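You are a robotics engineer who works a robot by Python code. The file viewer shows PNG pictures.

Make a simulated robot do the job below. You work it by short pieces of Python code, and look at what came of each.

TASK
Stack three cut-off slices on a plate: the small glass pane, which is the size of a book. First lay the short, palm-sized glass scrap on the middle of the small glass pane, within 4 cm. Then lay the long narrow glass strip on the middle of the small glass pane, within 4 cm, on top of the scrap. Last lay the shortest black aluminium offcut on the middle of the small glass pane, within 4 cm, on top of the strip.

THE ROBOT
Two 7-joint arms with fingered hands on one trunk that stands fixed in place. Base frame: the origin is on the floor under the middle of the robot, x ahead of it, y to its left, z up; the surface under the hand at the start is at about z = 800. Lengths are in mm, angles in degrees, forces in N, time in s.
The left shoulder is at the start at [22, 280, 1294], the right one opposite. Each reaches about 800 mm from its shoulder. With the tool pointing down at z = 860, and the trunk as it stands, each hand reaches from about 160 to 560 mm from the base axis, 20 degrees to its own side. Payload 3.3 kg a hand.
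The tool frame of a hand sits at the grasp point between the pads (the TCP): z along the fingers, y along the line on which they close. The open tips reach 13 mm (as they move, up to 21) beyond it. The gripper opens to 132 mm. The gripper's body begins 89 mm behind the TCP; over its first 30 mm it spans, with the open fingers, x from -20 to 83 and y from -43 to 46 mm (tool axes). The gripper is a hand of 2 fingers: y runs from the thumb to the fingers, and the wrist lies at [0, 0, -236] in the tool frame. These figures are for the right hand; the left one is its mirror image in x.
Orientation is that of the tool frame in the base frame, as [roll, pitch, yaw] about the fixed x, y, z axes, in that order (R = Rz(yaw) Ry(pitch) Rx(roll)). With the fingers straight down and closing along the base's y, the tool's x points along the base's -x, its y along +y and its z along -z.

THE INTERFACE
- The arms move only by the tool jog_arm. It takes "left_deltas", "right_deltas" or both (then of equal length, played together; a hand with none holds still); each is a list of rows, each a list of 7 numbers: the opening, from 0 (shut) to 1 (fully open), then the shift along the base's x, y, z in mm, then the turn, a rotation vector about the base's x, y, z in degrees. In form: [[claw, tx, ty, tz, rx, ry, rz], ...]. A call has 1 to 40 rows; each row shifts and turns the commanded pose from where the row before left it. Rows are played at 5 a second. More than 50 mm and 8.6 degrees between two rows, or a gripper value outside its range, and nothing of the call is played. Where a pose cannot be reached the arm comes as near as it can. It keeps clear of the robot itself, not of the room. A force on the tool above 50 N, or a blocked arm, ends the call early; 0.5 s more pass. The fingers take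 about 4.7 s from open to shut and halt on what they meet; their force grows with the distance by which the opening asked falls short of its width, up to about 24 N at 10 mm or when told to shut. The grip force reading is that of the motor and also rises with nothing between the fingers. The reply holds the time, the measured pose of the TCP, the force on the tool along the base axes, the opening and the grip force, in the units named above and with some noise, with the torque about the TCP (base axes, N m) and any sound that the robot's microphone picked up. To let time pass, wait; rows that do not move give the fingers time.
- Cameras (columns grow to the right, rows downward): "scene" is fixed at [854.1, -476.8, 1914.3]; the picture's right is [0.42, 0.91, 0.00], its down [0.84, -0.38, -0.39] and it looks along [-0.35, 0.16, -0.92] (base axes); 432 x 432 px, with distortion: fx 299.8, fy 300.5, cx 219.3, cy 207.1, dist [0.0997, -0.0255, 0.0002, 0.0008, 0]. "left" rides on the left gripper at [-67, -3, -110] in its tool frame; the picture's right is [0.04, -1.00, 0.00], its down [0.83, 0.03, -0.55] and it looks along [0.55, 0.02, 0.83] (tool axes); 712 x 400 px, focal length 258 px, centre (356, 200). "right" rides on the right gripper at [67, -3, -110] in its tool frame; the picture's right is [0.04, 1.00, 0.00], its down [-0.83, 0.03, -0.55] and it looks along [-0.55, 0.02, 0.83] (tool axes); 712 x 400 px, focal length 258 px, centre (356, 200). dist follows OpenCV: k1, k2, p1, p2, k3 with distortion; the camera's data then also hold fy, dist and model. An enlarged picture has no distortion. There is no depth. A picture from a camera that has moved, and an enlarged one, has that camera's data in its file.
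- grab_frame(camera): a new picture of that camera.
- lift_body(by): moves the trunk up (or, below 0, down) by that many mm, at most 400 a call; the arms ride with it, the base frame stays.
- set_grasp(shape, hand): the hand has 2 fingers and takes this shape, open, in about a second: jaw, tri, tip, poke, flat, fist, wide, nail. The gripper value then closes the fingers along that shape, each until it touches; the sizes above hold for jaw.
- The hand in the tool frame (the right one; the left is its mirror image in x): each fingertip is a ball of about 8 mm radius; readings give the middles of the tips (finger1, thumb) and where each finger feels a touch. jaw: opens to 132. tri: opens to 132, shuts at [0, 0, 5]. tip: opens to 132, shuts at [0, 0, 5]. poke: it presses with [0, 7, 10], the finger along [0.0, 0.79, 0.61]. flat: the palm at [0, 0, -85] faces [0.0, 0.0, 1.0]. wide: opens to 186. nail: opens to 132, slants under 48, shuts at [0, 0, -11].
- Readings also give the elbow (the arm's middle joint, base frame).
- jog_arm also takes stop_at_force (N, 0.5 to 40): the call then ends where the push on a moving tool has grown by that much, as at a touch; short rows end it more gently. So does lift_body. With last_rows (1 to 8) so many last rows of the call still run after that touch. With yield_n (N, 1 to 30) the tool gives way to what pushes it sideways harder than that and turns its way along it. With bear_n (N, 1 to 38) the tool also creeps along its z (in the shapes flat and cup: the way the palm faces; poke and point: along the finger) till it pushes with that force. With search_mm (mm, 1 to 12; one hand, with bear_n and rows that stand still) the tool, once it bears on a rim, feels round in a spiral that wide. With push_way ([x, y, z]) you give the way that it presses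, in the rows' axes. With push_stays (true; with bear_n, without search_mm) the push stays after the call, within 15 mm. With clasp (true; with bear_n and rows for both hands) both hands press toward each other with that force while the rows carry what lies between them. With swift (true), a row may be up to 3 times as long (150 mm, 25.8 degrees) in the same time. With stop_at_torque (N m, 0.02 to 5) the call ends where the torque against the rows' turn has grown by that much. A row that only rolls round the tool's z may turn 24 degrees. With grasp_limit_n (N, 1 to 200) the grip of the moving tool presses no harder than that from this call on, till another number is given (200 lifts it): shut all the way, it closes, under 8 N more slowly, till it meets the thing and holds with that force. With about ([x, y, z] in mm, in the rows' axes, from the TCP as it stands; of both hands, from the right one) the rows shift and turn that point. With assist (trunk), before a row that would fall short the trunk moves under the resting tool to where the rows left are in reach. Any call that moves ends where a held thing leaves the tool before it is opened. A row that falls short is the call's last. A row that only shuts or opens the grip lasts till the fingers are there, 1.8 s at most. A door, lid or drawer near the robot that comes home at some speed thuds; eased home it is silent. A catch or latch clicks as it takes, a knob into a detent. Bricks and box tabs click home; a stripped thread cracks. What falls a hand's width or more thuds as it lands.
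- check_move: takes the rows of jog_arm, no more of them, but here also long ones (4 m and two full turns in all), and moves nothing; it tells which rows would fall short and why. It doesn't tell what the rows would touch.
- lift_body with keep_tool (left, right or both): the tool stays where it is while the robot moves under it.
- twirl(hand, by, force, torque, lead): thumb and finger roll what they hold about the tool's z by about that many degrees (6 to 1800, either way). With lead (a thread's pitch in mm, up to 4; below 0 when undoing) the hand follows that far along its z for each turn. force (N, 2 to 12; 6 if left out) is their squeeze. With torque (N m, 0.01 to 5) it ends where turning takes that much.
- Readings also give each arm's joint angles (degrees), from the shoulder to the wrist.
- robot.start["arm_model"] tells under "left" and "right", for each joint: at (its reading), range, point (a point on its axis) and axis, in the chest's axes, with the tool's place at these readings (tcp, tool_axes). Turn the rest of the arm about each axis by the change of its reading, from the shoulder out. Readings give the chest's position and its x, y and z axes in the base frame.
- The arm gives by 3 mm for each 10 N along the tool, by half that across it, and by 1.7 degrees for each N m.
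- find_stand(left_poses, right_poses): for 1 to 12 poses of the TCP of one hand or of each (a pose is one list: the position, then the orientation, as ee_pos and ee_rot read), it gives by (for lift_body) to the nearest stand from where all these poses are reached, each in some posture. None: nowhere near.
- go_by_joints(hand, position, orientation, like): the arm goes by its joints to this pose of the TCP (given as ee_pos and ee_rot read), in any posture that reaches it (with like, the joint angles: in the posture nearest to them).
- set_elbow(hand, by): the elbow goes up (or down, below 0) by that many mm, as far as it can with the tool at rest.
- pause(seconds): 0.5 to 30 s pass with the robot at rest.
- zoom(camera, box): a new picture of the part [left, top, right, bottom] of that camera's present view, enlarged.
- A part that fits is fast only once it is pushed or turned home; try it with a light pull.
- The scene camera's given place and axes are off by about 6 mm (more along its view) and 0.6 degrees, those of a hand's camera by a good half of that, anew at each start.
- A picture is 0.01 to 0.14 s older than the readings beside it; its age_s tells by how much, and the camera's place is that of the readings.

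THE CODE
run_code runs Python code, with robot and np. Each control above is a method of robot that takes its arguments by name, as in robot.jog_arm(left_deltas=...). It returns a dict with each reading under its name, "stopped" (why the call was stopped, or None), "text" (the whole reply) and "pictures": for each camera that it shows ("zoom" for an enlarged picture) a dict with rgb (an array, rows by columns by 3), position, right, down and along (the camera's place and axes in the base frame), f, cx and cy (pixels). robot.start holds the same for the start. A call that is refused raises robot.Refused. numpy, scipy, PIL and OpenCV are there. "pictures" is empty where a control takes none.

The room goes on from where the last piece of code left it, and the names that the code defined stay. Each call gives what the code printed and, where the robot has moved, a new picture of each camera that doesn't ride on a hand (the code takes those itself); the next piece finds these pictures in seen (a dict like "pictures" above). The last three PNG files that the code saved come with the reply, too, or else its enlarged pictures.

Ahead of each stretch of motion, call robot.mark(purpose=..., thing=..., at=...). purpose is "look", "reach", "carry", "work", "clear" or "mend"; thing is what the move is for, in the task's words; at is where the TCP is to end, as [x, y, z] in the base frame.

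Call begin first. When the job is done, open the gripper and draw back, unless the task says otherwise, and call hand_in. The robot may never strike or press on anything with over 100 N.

Request:
begin()

```text
The code runs in /workdir/runs/start0.
t: 0.0
left_ee_pos: [555.4, 278.9, 1053.7]
left_ee_rot: [179.9, -0.1, -180.0]
left_ft_force: [-0.4, -0.4, 0.8]
left_wrist_torque: [0.01, 0.03, -0.01]
left_finger_gap: 131.7
left_gripper_force: 0.1
left_shape: jaw
left_fingertips: [[0.0, 73.9, 5.1], [0.6, -75.0, 5.1]]
left_joint angles: [66.6, 0.8, -6.6, 49.5, 14.5, -116.1, 78.8]
left_elbow: [296.1, 283.8, 1205.4]
right_ee_pos: [309.3, -424.2, 1077.8]
right_ee_rot: [179.8, 0.0, -180.0]
right_ft_force: [0.1, -0.1, -0.8]
right_wrist_torque: [0.05, -0.04, 0.03]
right_finger_gap: 132.1
right_gripper_force: 0.0
right_shape: jaw
right_fingertips: [[-0.3, 73.8, 5.4], [-0.4, -73.4, 5.1]]
right_joint angles: [-23.3, 129.0, 17.6, 121.0, -61.0, 23.9, 51.6]
right_elbow: [123.2, -500.0, 1457.2]
trunk travel left (down, up): [-575.0, 186.0]
chest position: [6.9, -1.7, 1292.7]
chest axes: [[0.9999, -0.0002, -0.0112], [0.0002, 1.0, 0.0011], [0.0112, -0.0011, 0.9999]]
at 0 s; pictures: scene
```

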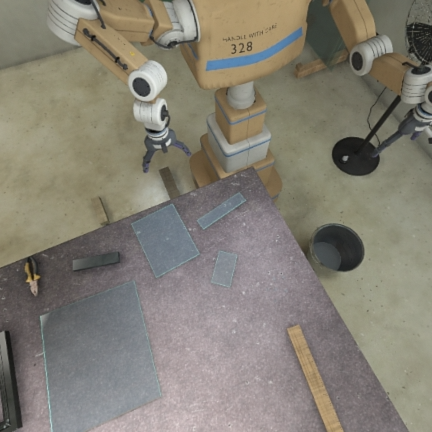

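```python
import numpy as np, cv2
from PIL import Image
print(robot.start.keys())
print(robot.start['arm_model'])
def save(p,name,scale=1):
    im=Image.fromarray(p['rgb'])
    if scale!=1: im=im.resize((int(im.width*scale),int(im.height*scale)),Image.LANCZOS)
    im.save(name)
s=robot.grab_frame(camera='scene')['pictures']['scene']
print({k:v for k,v in s.items() if k!='rgb'})
save(s,'scene.png',2.5)
r=robot.grab_frame(camera='right')['pictures']['right']
print({k:v for k,v in r.items() if k!='rgb'})
save(r,'r.png',2)
l=robot.grab_frame(camera='left')['pictures']['left']
save(l,'l.png',2)
```

```text
dict_keys(['stopped', 'text', 't', 'left_ee_pos', 'left_ee_rot', 'left_ft_force', 'left_wrist_torque', 'left_finger_gap', 'left_gripper_force', 'left_shape', 'left_fingertips', 'left_joint angles', 'left_elbow', 'right_ee_pos', 'right_ee_rot', 'right_ft_force', 'right_wrist_torque', 'right_finger_gap', 'right_gripper_force', 'right_shape', 'right_fingertips', 'right_joint angles', 'right_elbow', 'trunk travel left (down, up)', 'chest position', 'chest axes', 'pictures', 'arm_model'])
{'left': {'at': [66.57, 0.81, -6.6, 49.52, 14.52, -116.11, 78.84], 'range': [[-66.0, 170.0], [-23.0, 147.0], [-147.0, 147.0], [2.0, 144.0], [-84.0, 84.0], [-115.0, 115.0], [-172.0, 172.0]], 'point': [[15.0, 215.6, 0.7], [15.0, 281.7, 0.6], [95.3, 282.9, -33.8], [293.7, 282.5, -88.3], [483.6, 269.5, -26.8], [545.6, 281.8, 5.2], [546.3, 281.7, -49.8]], 'axis': [[0.0, -1.0, 0.0011], [0.3941, 0.001, 0.9191], [-0.919, -0.0138, 0.3941], [-0.0324, -0.9934, -0.1101], [-0.4439, -0.0844, 0.8921], [0.1932, -0.9811, 0.0033], [-0.0136, 0.0007, 0.9999]], 'slides': [False, False, False, False, False, False, False], 'tcp': [548.8, 281.6, -231.1], 'tool_axes': [[-0.9999, 0.0003, -0.0136], [0.0003, 1.0, -0.0007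], [0.0136, -0.0007, -0.9999]]}, 'right': {'at': [-23.29, 129.03, 17.61, 121.0, -60.96, 23.93, 51.61], 'range': [[-66.0, 170.0], [-23.0, 147.0], [-147.0, 147.0], [2.0, 144.0], [-84.0, 84.0], [-115.0, 115.0], [-172.0, 172.0]], 'point': [[15.0, -212.7, 1.2], [15.0, -278.8, 1.3], [36.6, -346.6, 51.9], [114.3, -499.4, 165.8], [273.7, -404.0, 91.6], [297.2, -421.9, 27.3], [298.0, -421.9, -27.7]], 'axis': [[0.0, -1.0, 0.0011], [-0.9201, 0.0005, 0.3918], [0.2467, -0.7762, 0.5802], [0.0118, 0.6011, 0.7991], [0.7105, -0.5674, 0.4163], [0.6208, 0.7839, 0.0087], [0.0146, -0.0005, -0.9999]], 'slides': [False, False, False, False, False, False, False], 'tcp': [300.6, -422.0, -209.0], 'tool_axes': [[-0.9999, -0.0002, -0.0146], [-0.0002, 1.0, -0.0005], [0.0146, -0.0005, -0.9999]]}}
{'position': array([ 854.1, -476.8, 1914.3]), 'right': array([0.4167, 0.9091, 0.    ]), 'down': array([ 0.8376, -0.3839, -0.3886]), 'along': array([-0.3533,  0.1619, -0.9214]), 'f': 299.8, 'cx': 219.3, 'cy': 207.1, 'fy': 300.5, 'dist': array([ 0.0997, -0.0255,  0.0002,  0.0008,  0.    ]), 'model': 'radial', 'age_s': 0.067}
{'position': array([ 242.5, -426.1, 1187.8]), 'right': array([-0.0412,  0.9992,  0.0021]), 'down': array([0.833 , 0.0331, 0.5522]), 'along': array([ 0.5517,  0.0245, -0.8337]), 'f': 257.8, 'cx': 356.0, 'cy': 200.0, 'age_s': 0.066}
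at 0 s; pictures: scene.png, r.png, l.png
```

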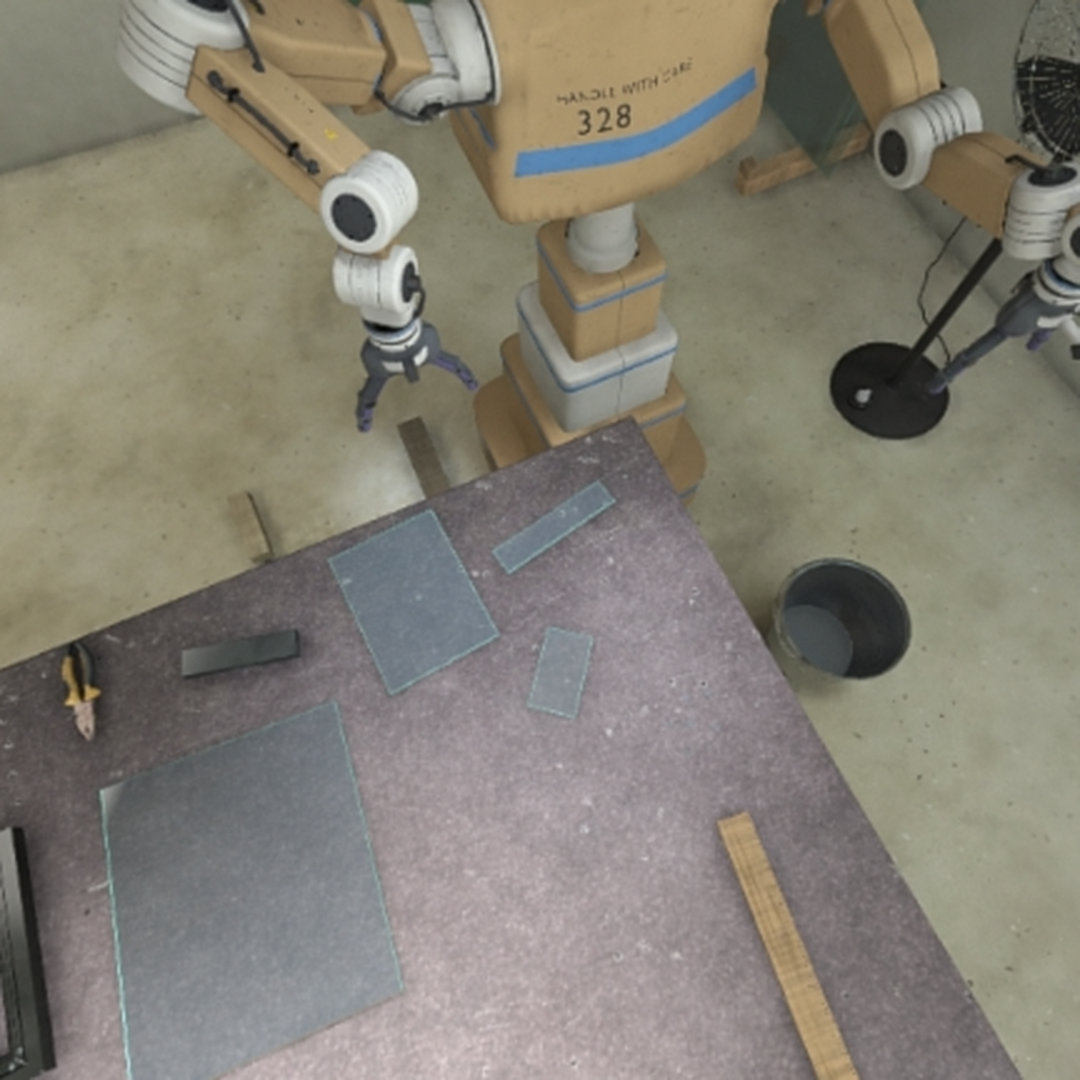

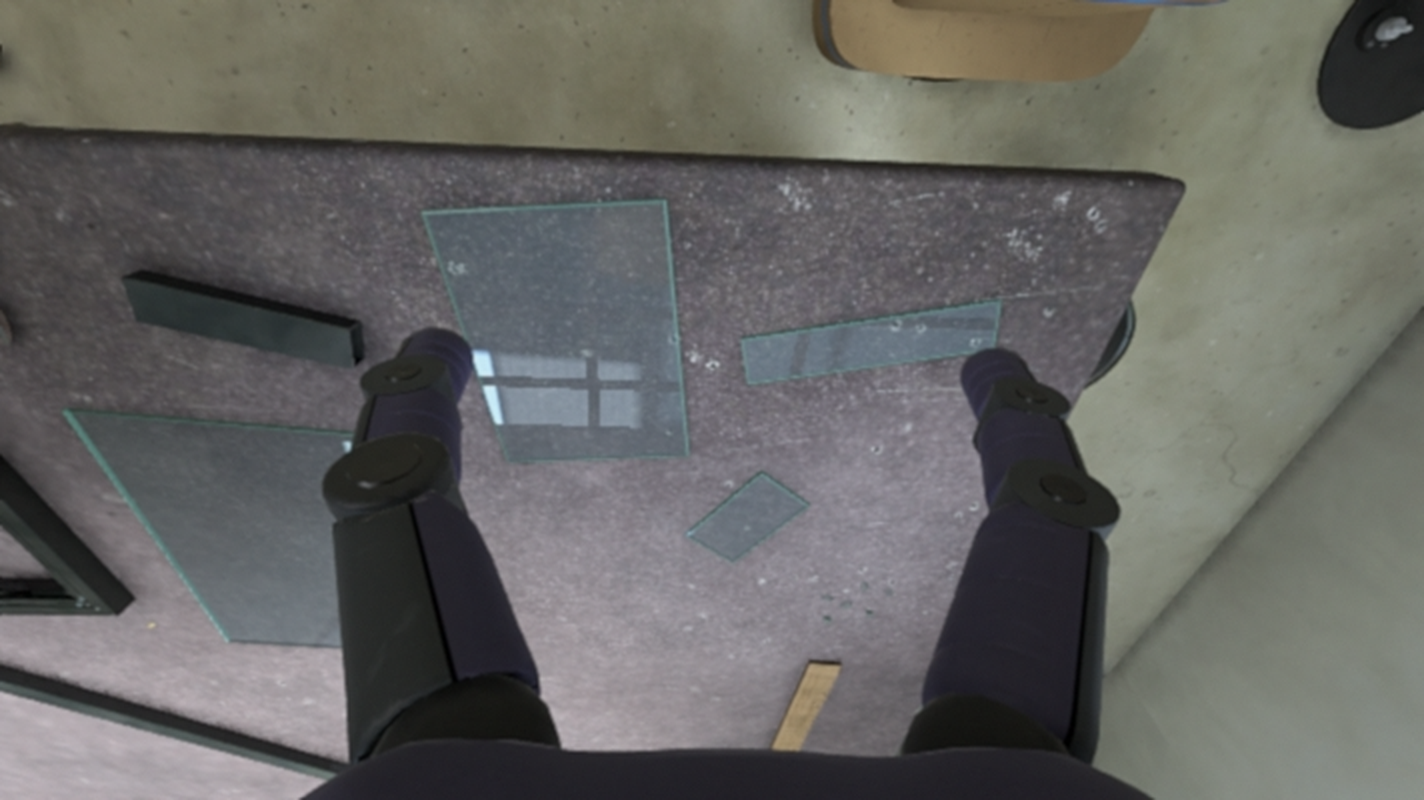

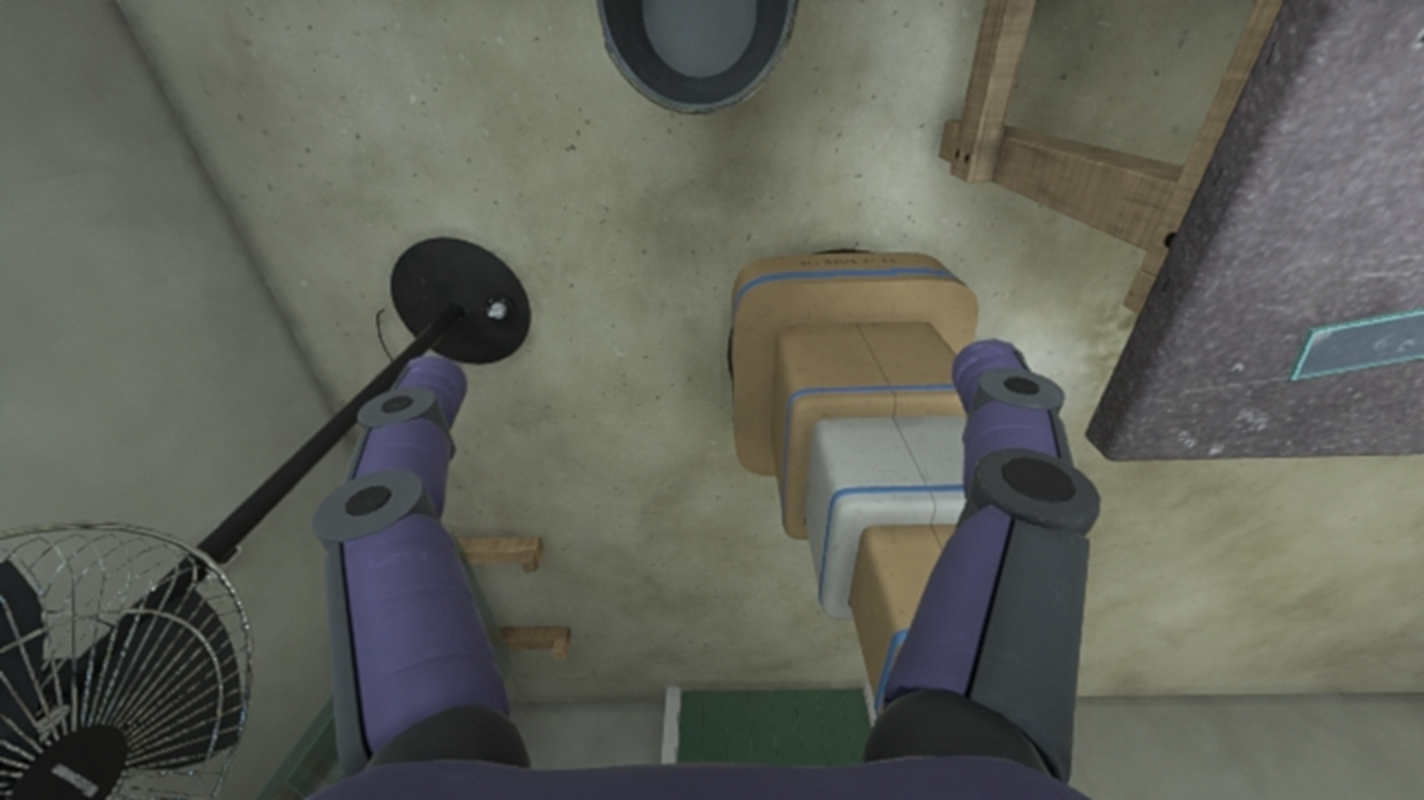

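```python
def zoom(cam,box,name,scale=1):
    res=robot.zoom(camera=cam,box=box)
    p=res['pictures']['zoom']
    save(p,name,scale)
    print(name,p['rgb'].shape,{k:v for k,v in p.items() if k!='rgb'})
    return p
zs1=zoom('scene',[120,180,260,300],'zs1.png')
zs2=zoom('scene',[60,230,132,302],'zs2.png')
zr1=zoom('right',[330,130,520,290],'zr1.png')
```

```text
zs1.png (432, 432, 3) {'position': array([ 854.1, -476.8, 1914.3]), 'right': array([0.4167, 0.9091, 0.    ]), 'down': array([ 0.8376, -0.3839, -0.3886]), 'along': array([-0.3533,  0.1619, -0.9214]), 'f': 932.6, 'cx': 305.7, 'cy': 115.0, 'age_s': 0.067}
zs2.png (432, 432, 3) {'position': array([ 854.1, -476.8, 1914.3]), 'right': array([0.4167, 0.9091, 0.    ]), 'down': array([ 0.8376, -0.3839, -0.3886]), 'along': array([-0.3533,  0.1619, -0.9214]), 'f': 1827.5, 'cx': 951.6, 'cy': -135.9, 'age_s': 0.067}
zr1.png (400, 712, 3) {'position': array([ 242.5, -426.1, 1187.8]), 'right': array([-0.0412,  0.9992,  0.0021]), 'down': array([0.833 , 0.0331, 0.5522]), 'along': array([ 0.5517,  0.0245, -0.8337]), 'f': 644.5, 'cx': 183.5, 'cy': 175.0, 'age_s': 0.066}
at 0 s; pictures: zs1.png, zs2.png, zr1.png
```

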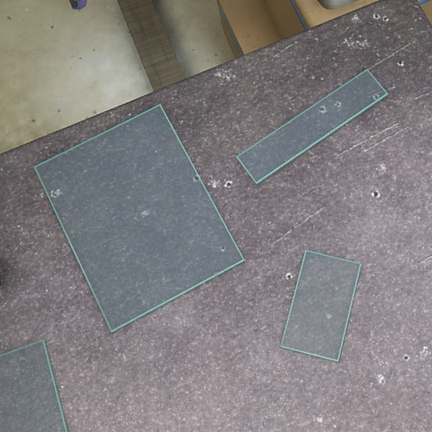

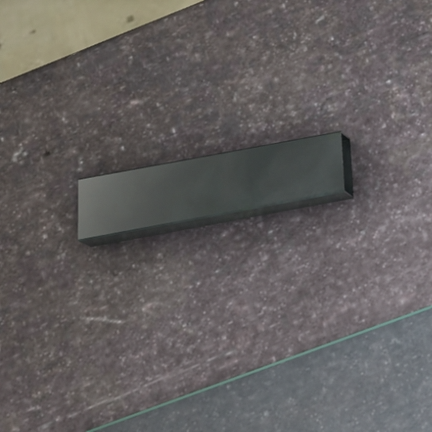

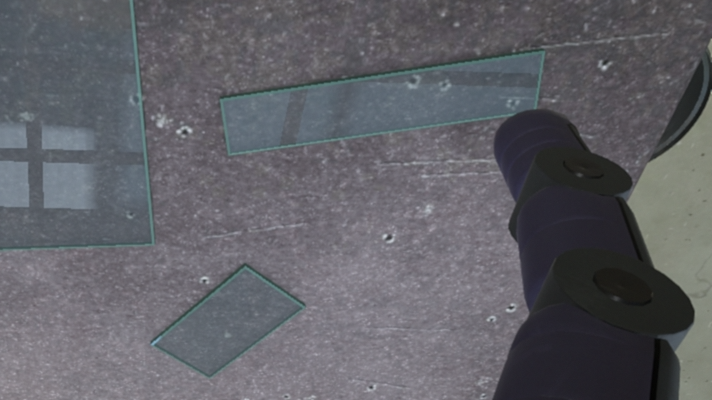

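```python
def ray(p,u,v):
    fy=p.get('fy',p['f'])
    if 'dist' in p and p['dist'] is not None:
        K=np.array([[p['f'],0,p['cx']],[0,fy,p['cy']],[0,0,1]])
        x,y=cv2.undistortPoints(np.array([[[u,v]]],float),K,np.array(p['dist']))[0,0]
    else:
        x=(u-p['cx'])/p['f']; y=(v-p['cy'])/fy
    d=np.array(p['along'])+x*np.array(p['right'])+y*np.array(p['down'])
    return np.array(p['position'],float),d/np.linalg.norm(d)
def onz(p,u,v,z):
    o,d=ray(p,u,v); return o+d*(z-o[2])/d[2]
def tri(*obs):
    A=np.zeros((3,3));b=np.zeros(3);rs=[]
    for p,u,v in obs:
        o,d=ray(p,u,v);M=np.eye(3)-np.outer(d,d);A+=M;b+=M@o;rs.append((o,M))
    X=np.linalg.solve(A,b)
    return X,[np.linalg.norm(M@(X-o)) for o,M in rs]
def proj(p,X):
    d=np.array(X)-p['position']
    z=d@p['along'];x=d@p['right']/z;y=d@p['down']/z
    return np.array([p['cx']+p['f']*x,p['cy']+p.get('fy',p['f'])*y])
np.set_printoptions(precision=1,suppress=True)
pairs={'strip_a':((237,156),(221,99)),'strip_b':((256,183),(229,154)),'strip_c':((369,69),(544,50)),
'scrap_a':((305,251),(245,265)),'scrap_b':((361,263),(305,306)),'scrap_c':((339,361),(209,376)),'scrap_d':((281,348),(151,343)),
'pane_c':((244,261),(153,244))}
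for k,(a,b) in pairs.items():
    print(k,tri((zs1,*a),(zr1,*b)),onz(zs1,*a,803),onz(zr1,*b,803))
for k,(a,b) in {'pane_a':((35,167),(423/2,212/2)),'pane_b':((160,104),(666/2,201/2)),'pane_d':((111,331),(508/2,463/2))}.items():
    print(k,tri((zs1,*a),(r,*b)),onz(zs1,*a,803),onz(r,*b,803))
zr2=zoom('right',[50,110,210,200],'zr2.png',2)
zr3=zoom('right',[330,228,420,288],'zr3.png',2)
zr4=zoom('right',[0,180,200,400],'zr4.png',2)
```

```text
strip_a (array([ 440. , -387.7,  794.6]), [np.float64(3.9740153627401074), np.float64(3.974015362739928)]) [ 443.  -384.4  803. ] [ 435.6 -392.4  803. ]
strip_b (array([ 483.5, -379.4,  794.5]), [np.float64(3.317137842923898), np.float64(3.317137842923872)]) [ 486.2 -376.8  803. ] [ 478.2 -383.6  803. ]
strip_c (array([ 398.2, -176.9,  787.5]), [np.float64(3.1435067776665084), np.float64(3.1435067776664947)]) [ 402.9 -178.1  803. ] [ 392.8 -189.8  803. ]
scrap_a (array([ 589. , -358.7,  793.3]), [np.float64(2.4779016111359407), np.float64(2.4779016111361014)]) [ 591.1 -357.2  803. ] [ 580.3 -362.8  803. ]
scrap_b (array([ 631.7, -303.3,  794.5]), [np.float64(2.923755903964276), np.float64(2.923755903964216)]) [ 632.9 -301.7  803. ] [ 623.1 -308.9  803. ]
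scrap_c (array([ 725.6, -378.3,  793.5]), [np.float64(3.4222256709010628), np.float64(3.422225670900949)]) [ 726.6 -375.8  803. ] [ 713.7 -382.8  803. ]
scrap_d (array([ 683.3, -433.3,  793.5]), [np.float64(2.645130263052888), np.float64(2.6451302630529305)]) [ 684.9 -431.1  803. ] [ 672.5 -435.7  803. ]
pane_c (array([ 569.2, -432.6,  794.4]), [np.float64(3.2874095313807095), np.float64(3.2874095313807343)]) [ 571.5 -429.7  803. ] [ 561.8 -435.7  803. ]
pane_a (array([ 345.8, -626.7,  799.4]), [np.float64(4.652982567889781), np.float64(4.652982567889693)]) [ 350.3 -622.2  803. ] [ 343.2 -629.5  803. ]
pane_b (array([ 330.7, -451.1,  795.3]), [np.float64(4.092264643432097), np.float64(4.09226464343193)]) [ 335.  -447.2  803. ] [ 328.5 -454.6  803. ]
pane_d (array([ 581.7, -608.4,  799.9]), [np.float64(3.074052617337544), np.float64(3.074052617337598)]) [ 583.5 -605.1  803. ] [ 578.5 -610.1  803. ]
zr2.png (400, 712, 3) {'position': array([ 242.5, -426.1, 1187.8]), 'right': array([-0.,  1.,  0.]), 'down': array([0.8, 0. , 0.6]), 'along': array([ 0.6,  0. , -0.8]), 'f': 1145.7, 'cx': 1360.4, 'cy': 400.0, 'age_s': 0.066}
zr3.png (400, 712, 3) {'position': array([ 242.5, -426.1, 1187.8]), 'right': array([-0.,  1.,  0.]), 'down': array([0.8, 0. , 0.6]), 'along': array([ 0.6,  0. , -0.8]), 'f': 1718.6, 'cx': 229.3, 'cy': -186.7, 'age_s': 0.066}
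zr4.png (400, 712, 3) {'position': array([ 242.5, -426.1, 1187.8]), 'right': array([-0.,  1.,  0.]), 'down': array([0.8, 0. , 0.6]), 'along': array([ 0.6,  0. , -0.8]), 'f': 468.7, 'cx': 647.3, 'cy': 36.4, 'age_s': 0.066}
at 0 s; pictures: zr2.png, zr3.png, zr4.png
```

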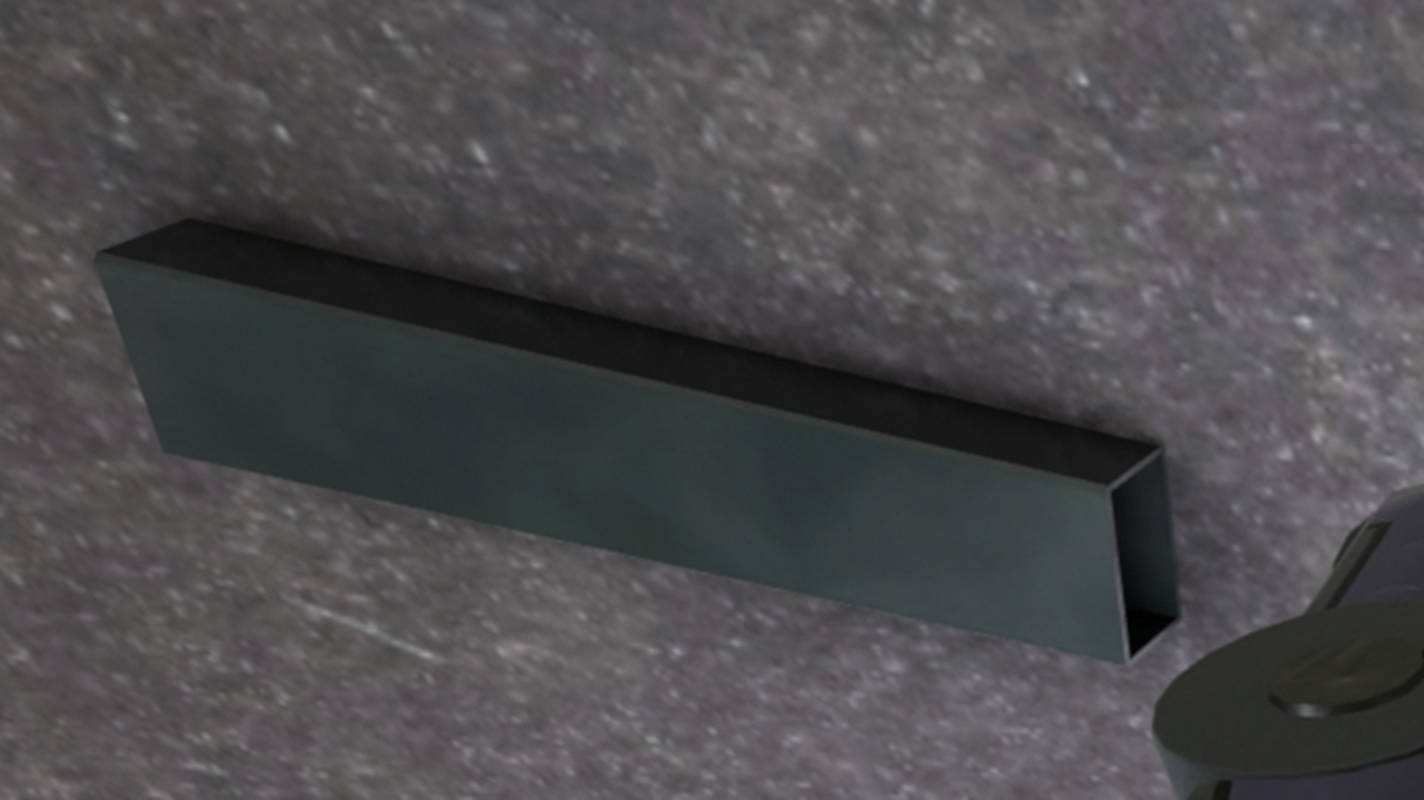

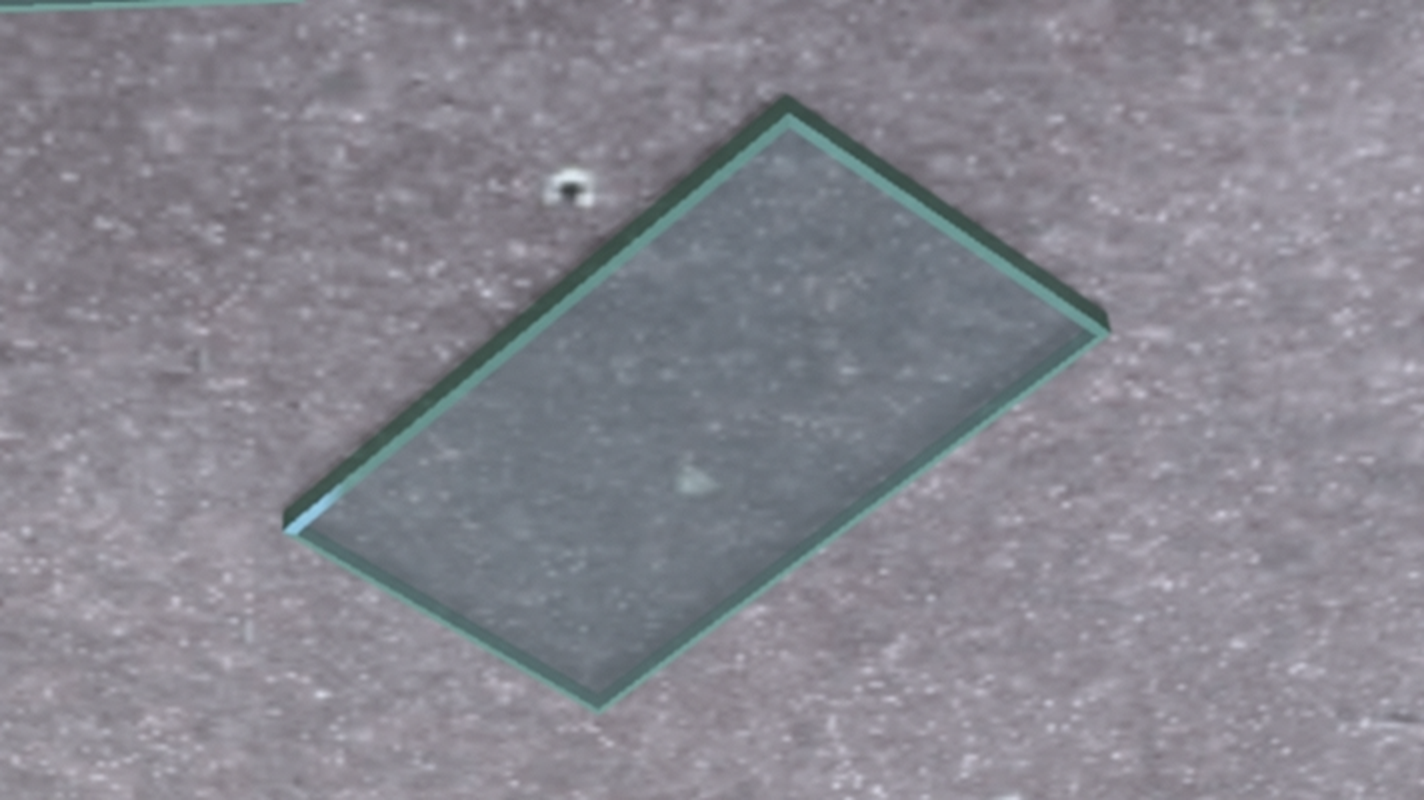

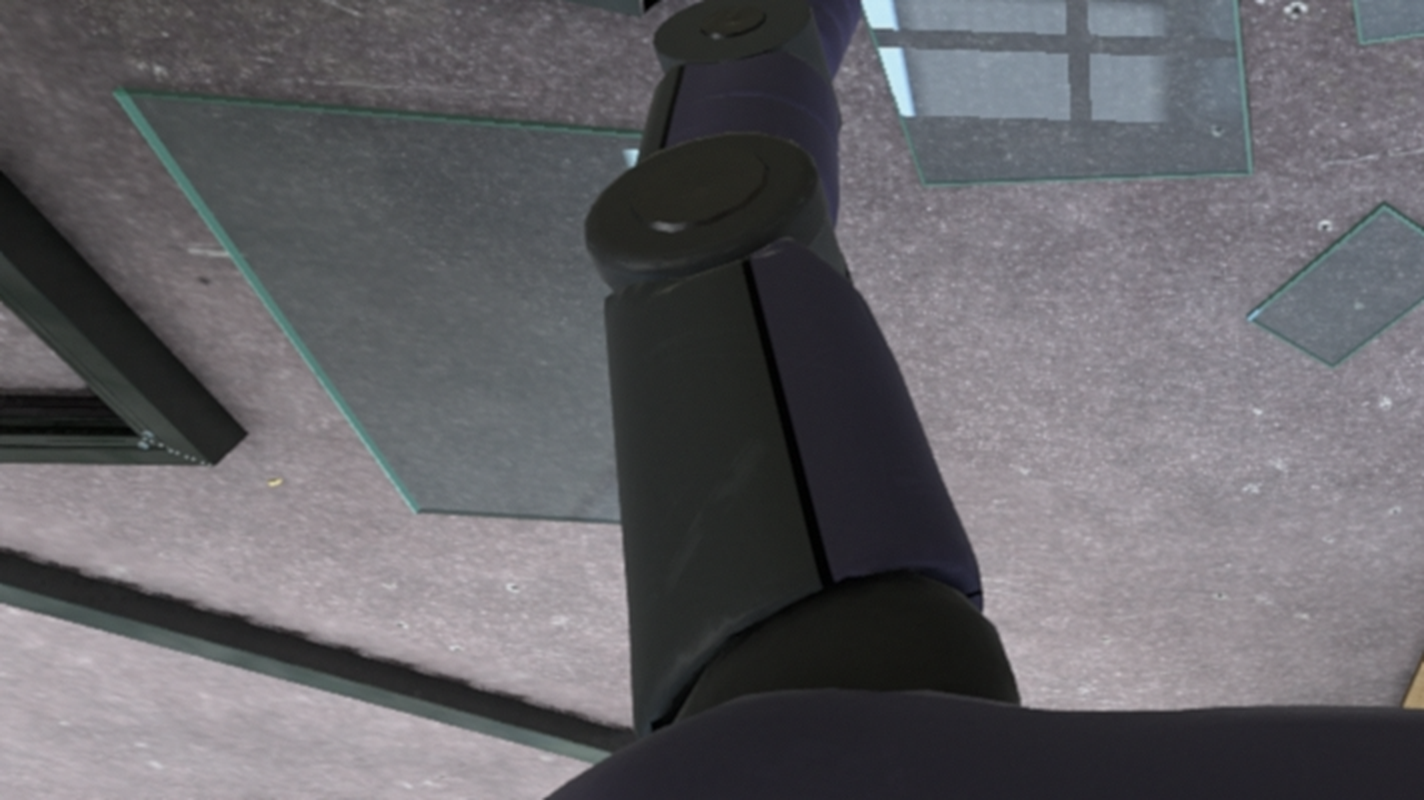

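```python
from scipy.spatial.transform import Rotation as Rot
np.set_printoptions(precision=2,suppress=True)
oc={}
for k,(a,b) in {'a':((78,180),(97/2,256/2)),'b':((341,132),(1110/2,489/2)),'c':((345,191),(1128/2,660/2)),'d':((78,239),(163/2,450/2)),'b0':((350,139),(1162/2,446/2)),'c0':((353,197),(1180/2,618/2))}.items():
    X,e=tri((zs2,*a),(zr2,*b)); oc[k]=X
    print(k,X,np.round(e,1),onz(zr2,*b,818),onz(zs2,*a,818))
def Rtool(yaw,lean=0):
    # yaw: heading of tool -x (camera look direction) ; lean>0: fingers tilt toward heading
    R0=np.array([[-1,0,0],[0,1,0],[0,0,-1]],float)
    return Rot.from_euler('z',yaw,degrees=True).as_matrix()@Rot.from_euler('y',-lean,degrees=True).as_matrix()@R0
def rpy(R): return Rot.from_matrix(R).as_euler('xyz',degrees=True)
def pose(p,yaw,lean=0): return [float(x) for x in list(p)+list(rpy(Rtool(yaw,lean)))]
for name,ps in {'scrap0':pose([657,-368,815],-38.4,0),'scrap15':pose([657,-368,815],-38.4,15),'scrap30':pose([657,-368,815],-38.4,30),
 'strip':pose([441,-280,810],-79,0),'pane':pose([457,-530,815],-60,0),'off0':pose([430,-790,815],-100,0),'off20':pose([430,-790,815],-100,20),'off40':pose([430,-790,815],-100,40)}.items():
    try:
        res=robot.find_stand(right_poses=[ps]); print(name,res['text'])
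    except Exception as e: print(name,e)
```

```text
a [ 398.28 -856.2   815.55] [3.3 3.3] [ 395.86 -857.19  818.  ] [ 401.96 -852.78  818.  ]
b [ 435.88 -702.84  813.61] [3.6 3.6] [ 432.5  -703.37  818.  ] [ 439.79 -698.81  818.  ]
c [ 471.95 -711.94  812.96] [3.8 3.8] [ 467.83 -712.14  818.  ] [ 475.96 -707.51  818.  ]
d [ 433.85 -865.05  815.86] [3.3 3.3] [ 431.52 -866.43  818.  ] [ 437.24 -861.64  818.  ]
b0 [ 435.72 -702.95  796.08] [4. 4.] [ 423.71 -691.41  818.  ] [ 446.31 -695.1   818.  ]
c0 [ 472.07 -711.84  796.33] [3.5 3.5] [ 458.43 -699.57  818.  ] [ 481.5 -704.2  818. ]
scrap0 by: None
scrap15 by: None
scrap30 by: -300.0
strip by: -100.0
pane by: -300.0
off0 by: None
off20 by: None
off40 by: None
at 0 s; pictures: scene
```

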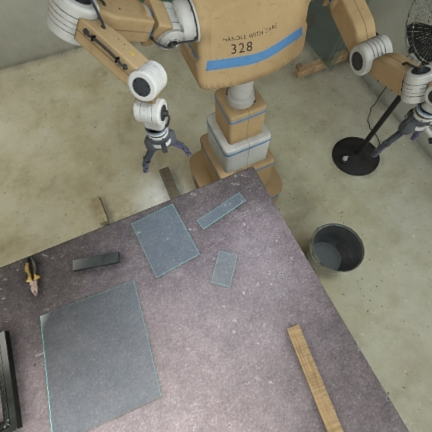

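```python
from scipy.optimize import least_squares
AM=robot.start['arm_model']['right']
q0=np.array(AM['at']);RG=np.array(AM['range']);PT=np.array(AM['point']);AX=np.array(AM['axis']);AX/=np.linalg.norm(AX,axis=1)[:,None]
TCP0=np.array(AM['tcp']);TR0=np.array(AM['tool_axes']).T
CH=np.array(robot.start['chest position']);CR=np.array(robot.start['chest axes']).T
def rodr(a,t):
    K=np.array([[0,-a[2],a[1]],[a[2],0,-a[0]],[-a[1],a[0],0]]);return np.eye(3)+np.sin(t)*K+(1-np.cos(t))*K@K
def fk(q,dz=0,full=False):
    R=np.eye(3);t=np.zeros(3);pts=[]
    for i in range(7):
        pts.append(R@PT[i]+t)
        Ri=rodr(AX[i],np.radians(q[i]-q0[i]))
        t=t+R@(PT[i]-Ri@PT[i]);R=R@Ri
    c=CH+[0,0,dz]
    p=CR@(R@TCP0+t)+c;Rt=CR@R@TR0
    if full: return p,Rt,np.array([CR@x+c for x in pts])
    return p,Rt
print(fk(q0,full=True))
def ik(p,R,dz,qi,margin=3,w=0.002):
    def f(q):
        pp,RR=fk(q,dz)
        return np.r_[pp-p,200*Rot.from_matrix(RR@R.T).as_rotvec(),w*(q-qi)]
    lo=RG[:,0]+margin;hi=RG[:,1]-margin
    s=least_squares(f,np.clip(qi,lo+1e-3,hi-1e-3),bounds=(lo,hi),max_nfev=60)
    return s.x,np.linalg.norm(s.fun[:6])
rng=np.random.default_rng(0)
def ikm(p,R,dz,n=8):
    out=[ik(np.array(p,float),R,dz,q0)]
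    for i in range(n): out.append(ik(np.array(p,float),R,dz,rng.uniform(RG[:,0],RG[:,1])))
    return out
import time
t0=time.time()
for name,p,yaw,lean in [('scrap',[657,-368,810],-38.4,20),('scrap',[657,-368,810],-38.4,30),('pane',[457,-530,815],-60,0),('off',[435,-784,810],-103.8,40)]:
    o=ikm(p,Rtool(yaw,lean),-300,5)
    print(name,lean)
    for q,e in o: print('  ',np.round(q),round(e,1))
print(time.time()-t0)
```

```text
(array([ 305.04, -423.53, 1079.89]), array([[-1., -0.,  0.],
       [ 0.,  1.,  0.],
       [-0.,  0., -1.]]), array([[  21.87, -214.4 , 1293.5 ],
       [  21.86, -280.5 , 1293.53],
       [  44.01, -348.36, 1343.8 ],
       [ 122.95, -501.31, 1456.65],
       [ 281.52, -405.86, 1380.78],
       [ 304.29, -423.69, 1316.2 ],
       [ 304.48, -423.63, 1261.2 ]]))
scrap 20
   [-63. 144.  55.  72. -54.   4.  74.] 84.8
   [ 105.    4. -144.   21.  -61.   35.   66.] 30.7
   [104.   2. 144.  21.  41.  54. 164.] 19.4
   [ 101.    3.  122.   10.   64.   40. -169.] 32.0
   [-63. 144.  55.  72. -54.   4.  74.] 84.8
   [104.   2. 144.  21.  41.  54. 164.] 19.4
scrap 30
   [-63. 144.  55.  76. -53.  -5.  75.] 74.8
   [ 74.   9. -17.  41.  -9. -90. -42.] 0.0
   [  99.   23. -144.    5.   81.  112. -169.] 196.7
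   [ 91.   9. -32.  12. -47. -70.  -5.] 0.0
   [ 86.  11. -25.  22. -44. -78.  -9.] 0.0
   [ 89.  -4.  -3.   8.  46. -67. -94.] 0.0
pane 0
   [-59. 144.  35.  44. -81.  42.  60.] 9.7
   [-59. 144.  35.  44. -81.  42.  60.] 9.7
   [ 167.  144. -144.  133.   81. -112.  169.] 367.4
   [-59. 144.  35.  44. -81.  42.  60.] 9.7
   [123.  21. 138.  51.  56.  60. 162.] 0.0
   [  93.   45. -144.    5.   81.  112. -169.] 60.0
off 40
   [-63. 144.  -6.  45. -47.  27. 115.] 38.0
   [  97.   36.  124.   11.   32.   62. -169.] 13.3
   [ 95.  35. 140.  12.  -0.  67. 161.] 7.0
   [ 84.  42. -33.  12.  -0. -79. -19.] 6.9
   [ 100.   37. -144.   13.  -70.    8.   83.] 35.7
   [  95.   67. -144.    5.   81.  112. -152.] 252.9
1.271188497543335
at 0 s; pictures: none, as the robot has not moved
```

```python
zf1=zoom('left',[150,160,290,240],'zf1.png',2)
zf2=zoom('left',[440,155,580,235],'zf2.png',2)
zf3=zoom('scene',[130,110,202,182],'zf3.png',2)
```

```text
zf1.png (400, 712, 3) {'position': array([ 624.2,  276.2, 1162.5]), 'right': array([-0.04, -1.  , -0.  ]), 'down': array([-0.83,  0.03,  0.55]), 'along': array([-0.55,  0.02, -0.83]), 'f': 1288.9, 'cx': 1036.0, 'cy': 200.0, 'age_s': 0.075}
zf2.png (400, 712, 3) {'position': array([ 624.2,  276.2, 1162.5]), 'right': array([-0.04, -1.  , -0.  ]), 'down': array([-0.83,  0.03,  0.55]), 'along': array([-0.55,  0.02, -0.83]), 'f': 1288.9, 'cx': -414.0, 'cy': 225.0, 'age_s': 0.075}
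zf3.png (432, 432, 3) {'position': array([ 854.1, -476.8, 1914.3]), 'right': array([0.42, 0.91, 0.  ]), 'down': array([ 0.84, -0.38, -0.39]), 'along': array([-0.35,  0.16, -0.92]), 'f': 1815.3, 'cx': 535.9, 'cy': 581.4, 'age_s': 0.067}
at 0 s; pictures: zf1.png, zf2.png, zf3.png
```

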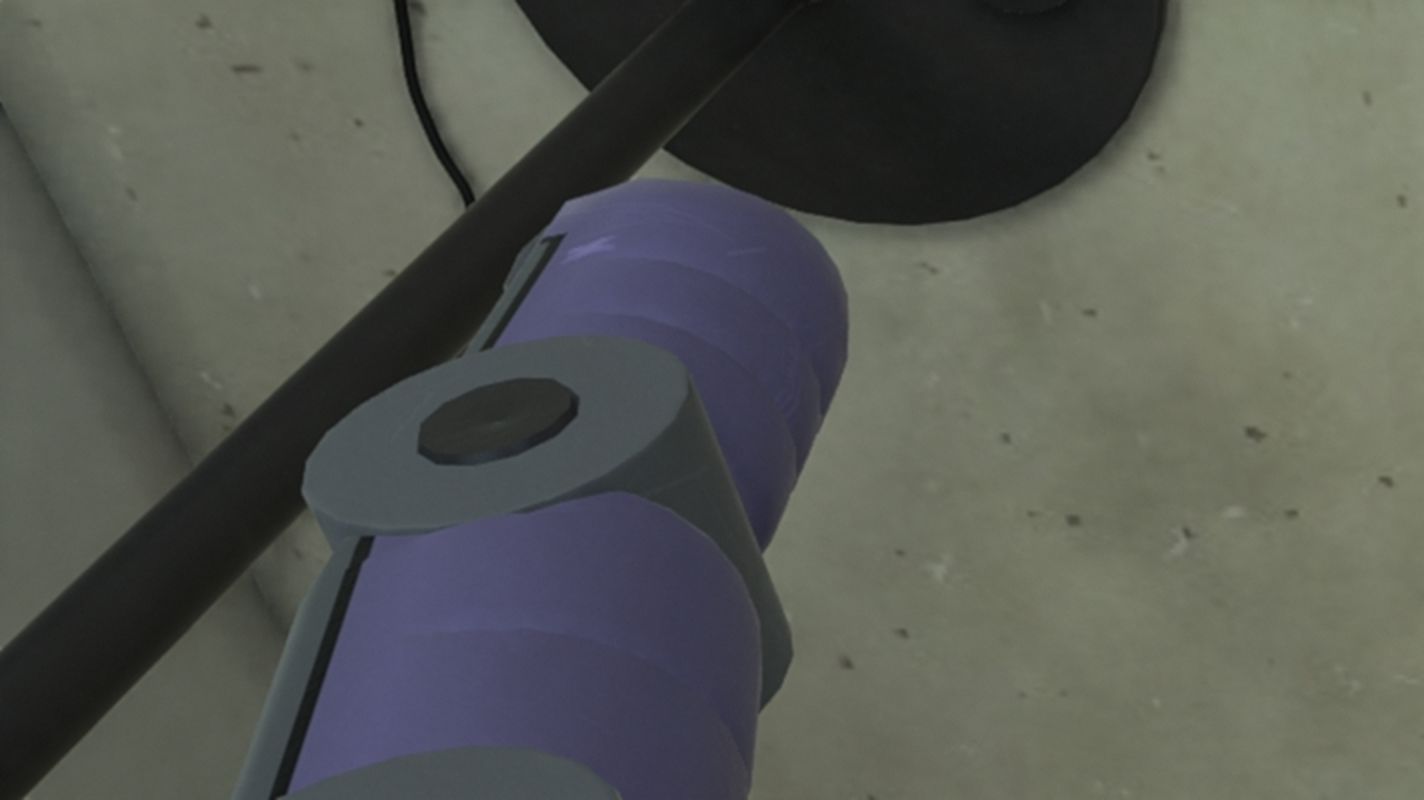

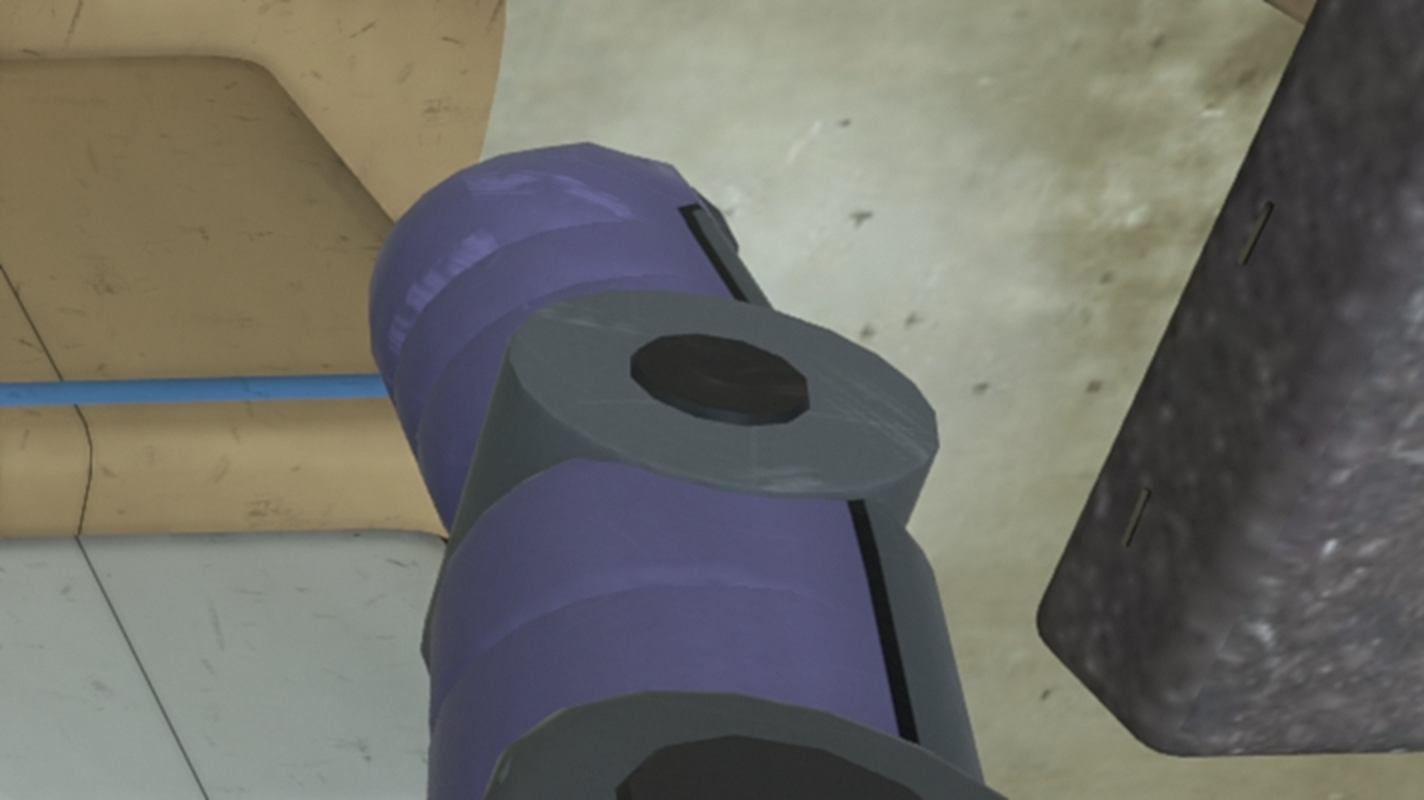

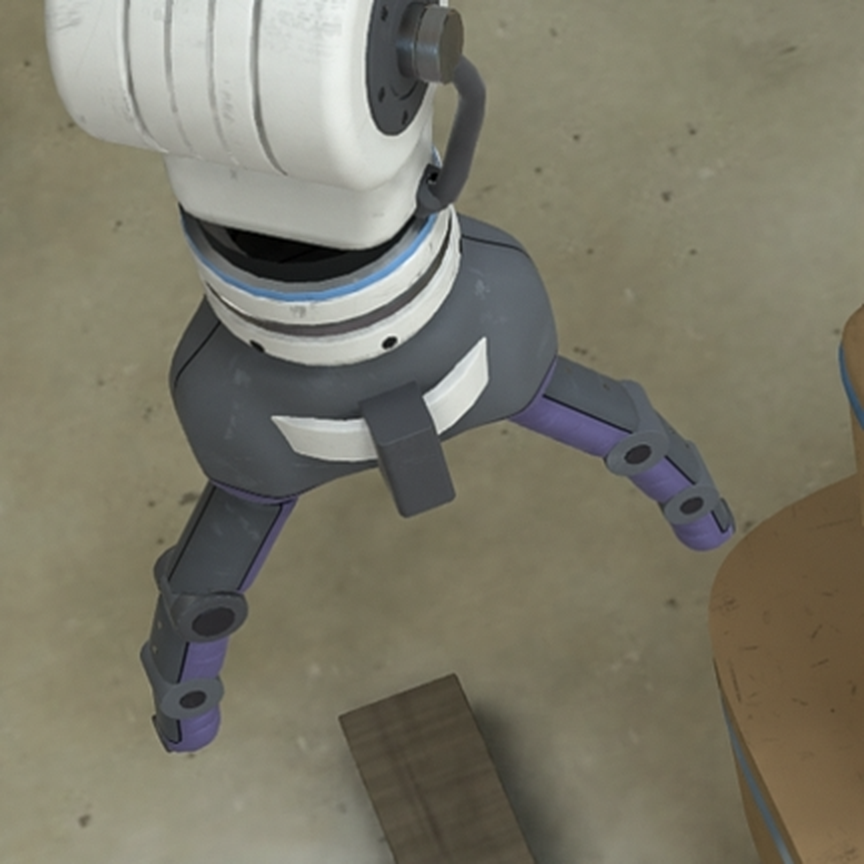

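```python
qs=np.array([80,20,-20,30,0,-80,-30.])
def Rtool2(yaw,lean,side=0):
    R0=np.array([[-1,0,0],[0,1,0],[0,0,-1]],float)
    return Rot.from_euler('z',yaw,degrees=True).as_matrix()@Rot.from_euler('x',side,degrees=True).as_matrix()@Rot.from_euler('y',-lean,degrees=True).as_matrix()@R0
SH=np.array([21.9,-280.5,1293.5])
def rep(name,tip,R,dz,ext=11):
    p=np.array(tip,float)-ext*R[:,2]
    q,e=ik(p,R,dz,qs)
    w=p-236*R[:,2]
    el=fk(q,dz,True)[2][3]
    fs=robot.find_stand(right_poses=[[float(x) for x in list(p)+list(rpy(R))]])['text']
    print(name,'d=%.0f'%np.linalg.norm(w-SH-[0,0,dz]),'err %.1f'%e,np.round(q),'elbow',np.round(el),fs)
for lean in (18,20,22,25,28): rep('scrap %d'%lean,[657,-368,803],Rtool2(-38.4,lean),-270)
u=np.array([0.238,0.971,0])
for off in (0,20,35):
  for lean in (35,45):
    for yaw,side in ((-103.8,0),(-94,0),(-103.8,6),(-96,5)):
        rep(f'off {off} lean {lean} yaw {yaw} side {side}',np.array([435,-784,806])+off*u,Rtool2(yaw,lean,side),-270)
```

```text
scrap 18 d=577 err 9.3 [ 86.   5. -10.  12.  -0. -80. -54.] elbow [ 314. -301. 1030.] by: None
scrap 20 d=570 err 4.8 [ 86.   5. -11.  12.  -0. -80. -54.] elbow [ 314. -299. 1029.] by: None
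scrap 22 d=563 err 0.4 [ 86.   4. -13.  12.  -0. -79. -53.] elbow [ 314. -296. 1028.] by: None
scrap 25 d=554 err 0.0 [ 77.   8. -14.  31. -12. -86. -40.] elbow [ 310. -312.  983.] by: -300.0
scrap 28 d=544 err 0.0 [ 72.   9. -16.  40. -12. -88. -39.] elbow [ 305. -317.  959.] by: -300.0
off 0 lean 35 yaw -103.8 side 0 d=578 err 9.9 [ 82.  42. -27.  12.  -0. -78. -20.] elbow [ 248. -466. 1015.] by: None
off 0 lean 35 yaw -94 side 0 d=557 err 0.0 [ 71.  46. -16.  28.   1. -83. -32.] elbow [ 229. -483.  980.] by: None
off 0 lean 35 yaw -103.8 side 6 d=559 err 0.0 [ 73.  44. -18.  24.   8. -82. -26.] elbow [ 236. -476.  986.] by: None
off 0 lean 35 yaw -96 side 5 d=547 err 0.0 [ 63.  46.  -9.  39.  10. -86. -36.] elbow [ 218. -486.  955.] by: -300.0
off 0 lean 45 yaw -103.8 side 0 d=566 err 1.9 [ 80.  40. -37.  12.  -0. -77. -13.] elbow [ 257. -453. 1001.] by: None
off 0 lean 45 yaw -94 side 0 d=540 err 0.0 [ 59.  47. -20.  44.   7. -87. -28.] elbow [ 210. -488.  939.] by: -400.0
off 0 lean 45 yaw -103.8 side 6 d=549 err 0.0 [ 65.  44. -26.  35.  14. -85. -23.] elbow [ 228. -475.  952.] by: -400.0
off 0 lean 45 yaw -96 side 5 d=532 err 0.0 [ 55.  47. -17.  49.  14. -86. -30.] elbow [ 204. -489.  927.] by: -400.0
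off 20 lean 35 yaw -103.8 side 0 d=569 err 4.4 [ 82.  40. -28.  12.  -0. -80. -19.] elbow [ 254. -459. 1015.] by: None
off 20 lean 35 yaw -94 side 0 d=548 err 0.0 [ 66.  44. -14.  37.  11. -89. -38.] elbow [ 228. -478.  960.] by: -300.0
off 20 lean 35 yaw -103.8 side 6 d=550 err 0.0 [ 68.  43. -17.  34.  15. -88. -29.] elbow [ 233. -474.  964.] by: -300.0
off 20 lean 35 yaw -96 side 5 d=538 err 0.0 [ 61.  44. -10.  44.  19. -89. -42.] elbow [ 220. -479.  942.] by: -300.0
off 20 lean 45 yaw -103.8 side 0 d=558 err 0.0 [ 73.  40. -33.  24.  11. -85. -22.] elbow [ 251. -456.  975.] by: -400.0
off 20 lean 45 yaw -94 side 0 d=532 err 0.0 [ 58.  44. -23.  46.  27. -89. -44.] elbow [ 219. -475.  930.] by: -400.0
off 20 lean 45 yaw -103.8 side 6 d=542 err 0.0 [ 63.  43. -27.  39.  24. -88. -29.] elbow [ 230. -469.  942.] by: -400.0
off 20 lean 45 yaw -96 side 5 d=524 err 0.0 [ 53.  47. -17.  54.  12. -90. -26.] elbow [ 201. -488.  921.] by: -400.0
off 35 lean 35 yaw -103.8 side 0 d=564 err 0.5 [ 82.  39. -28.  12.  -0. -82. -18.] elbow [ 258. -453. 1016.] by: None
off 35 lean 35 yaw -94 side 0 d=542 err 0.0 [ 65.  42. -16.  39.  22. -91. -47.] elbow [ 233. -470.  952.] by: -300.0
off 35 lean 35 yaw -103.8 side 6 d=544 err 0.0 [ 66.  42. -18.  37.  23. -90. -35.] elbow [ 236. -468.  956.] by: -300.0
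off 35 lean 35 yaw -96 side 5 d=531 err 0.0 [ 58.  44. -10.  49.  16. -93. -37.] elbow [ 216. -480.  934.] by: -300.0
off 35 lean 45 yaw -103.8 side 0 d=553 err 0.0 [ 69.  40. -32.  31.  14. -89. -23.] elbow [ 247. -457.  962.] by: -400.0
off 35 lean 45 yaw -94 side 0 d=526 err 0.0 [ 57.  44. -25.  49.  29. -92. -44.] elbow [ 219. -473.  926.] by: -400.0
off 35 lean 45 yaw -103.8 side 6 d=536 err 0.0 [ 61.  43. -28.  43.  26. -91. -29.] elbow [ 229. -468.  937.] by: -400.0
off 35 lean 45 yaw -96 side 5 d=518 err 0.0 [ 53.  46. -21.  55.  24. -92. -35.] elbow [ 206. -481.  917.] by: -400.0
at 0 s; pictures: scene
```

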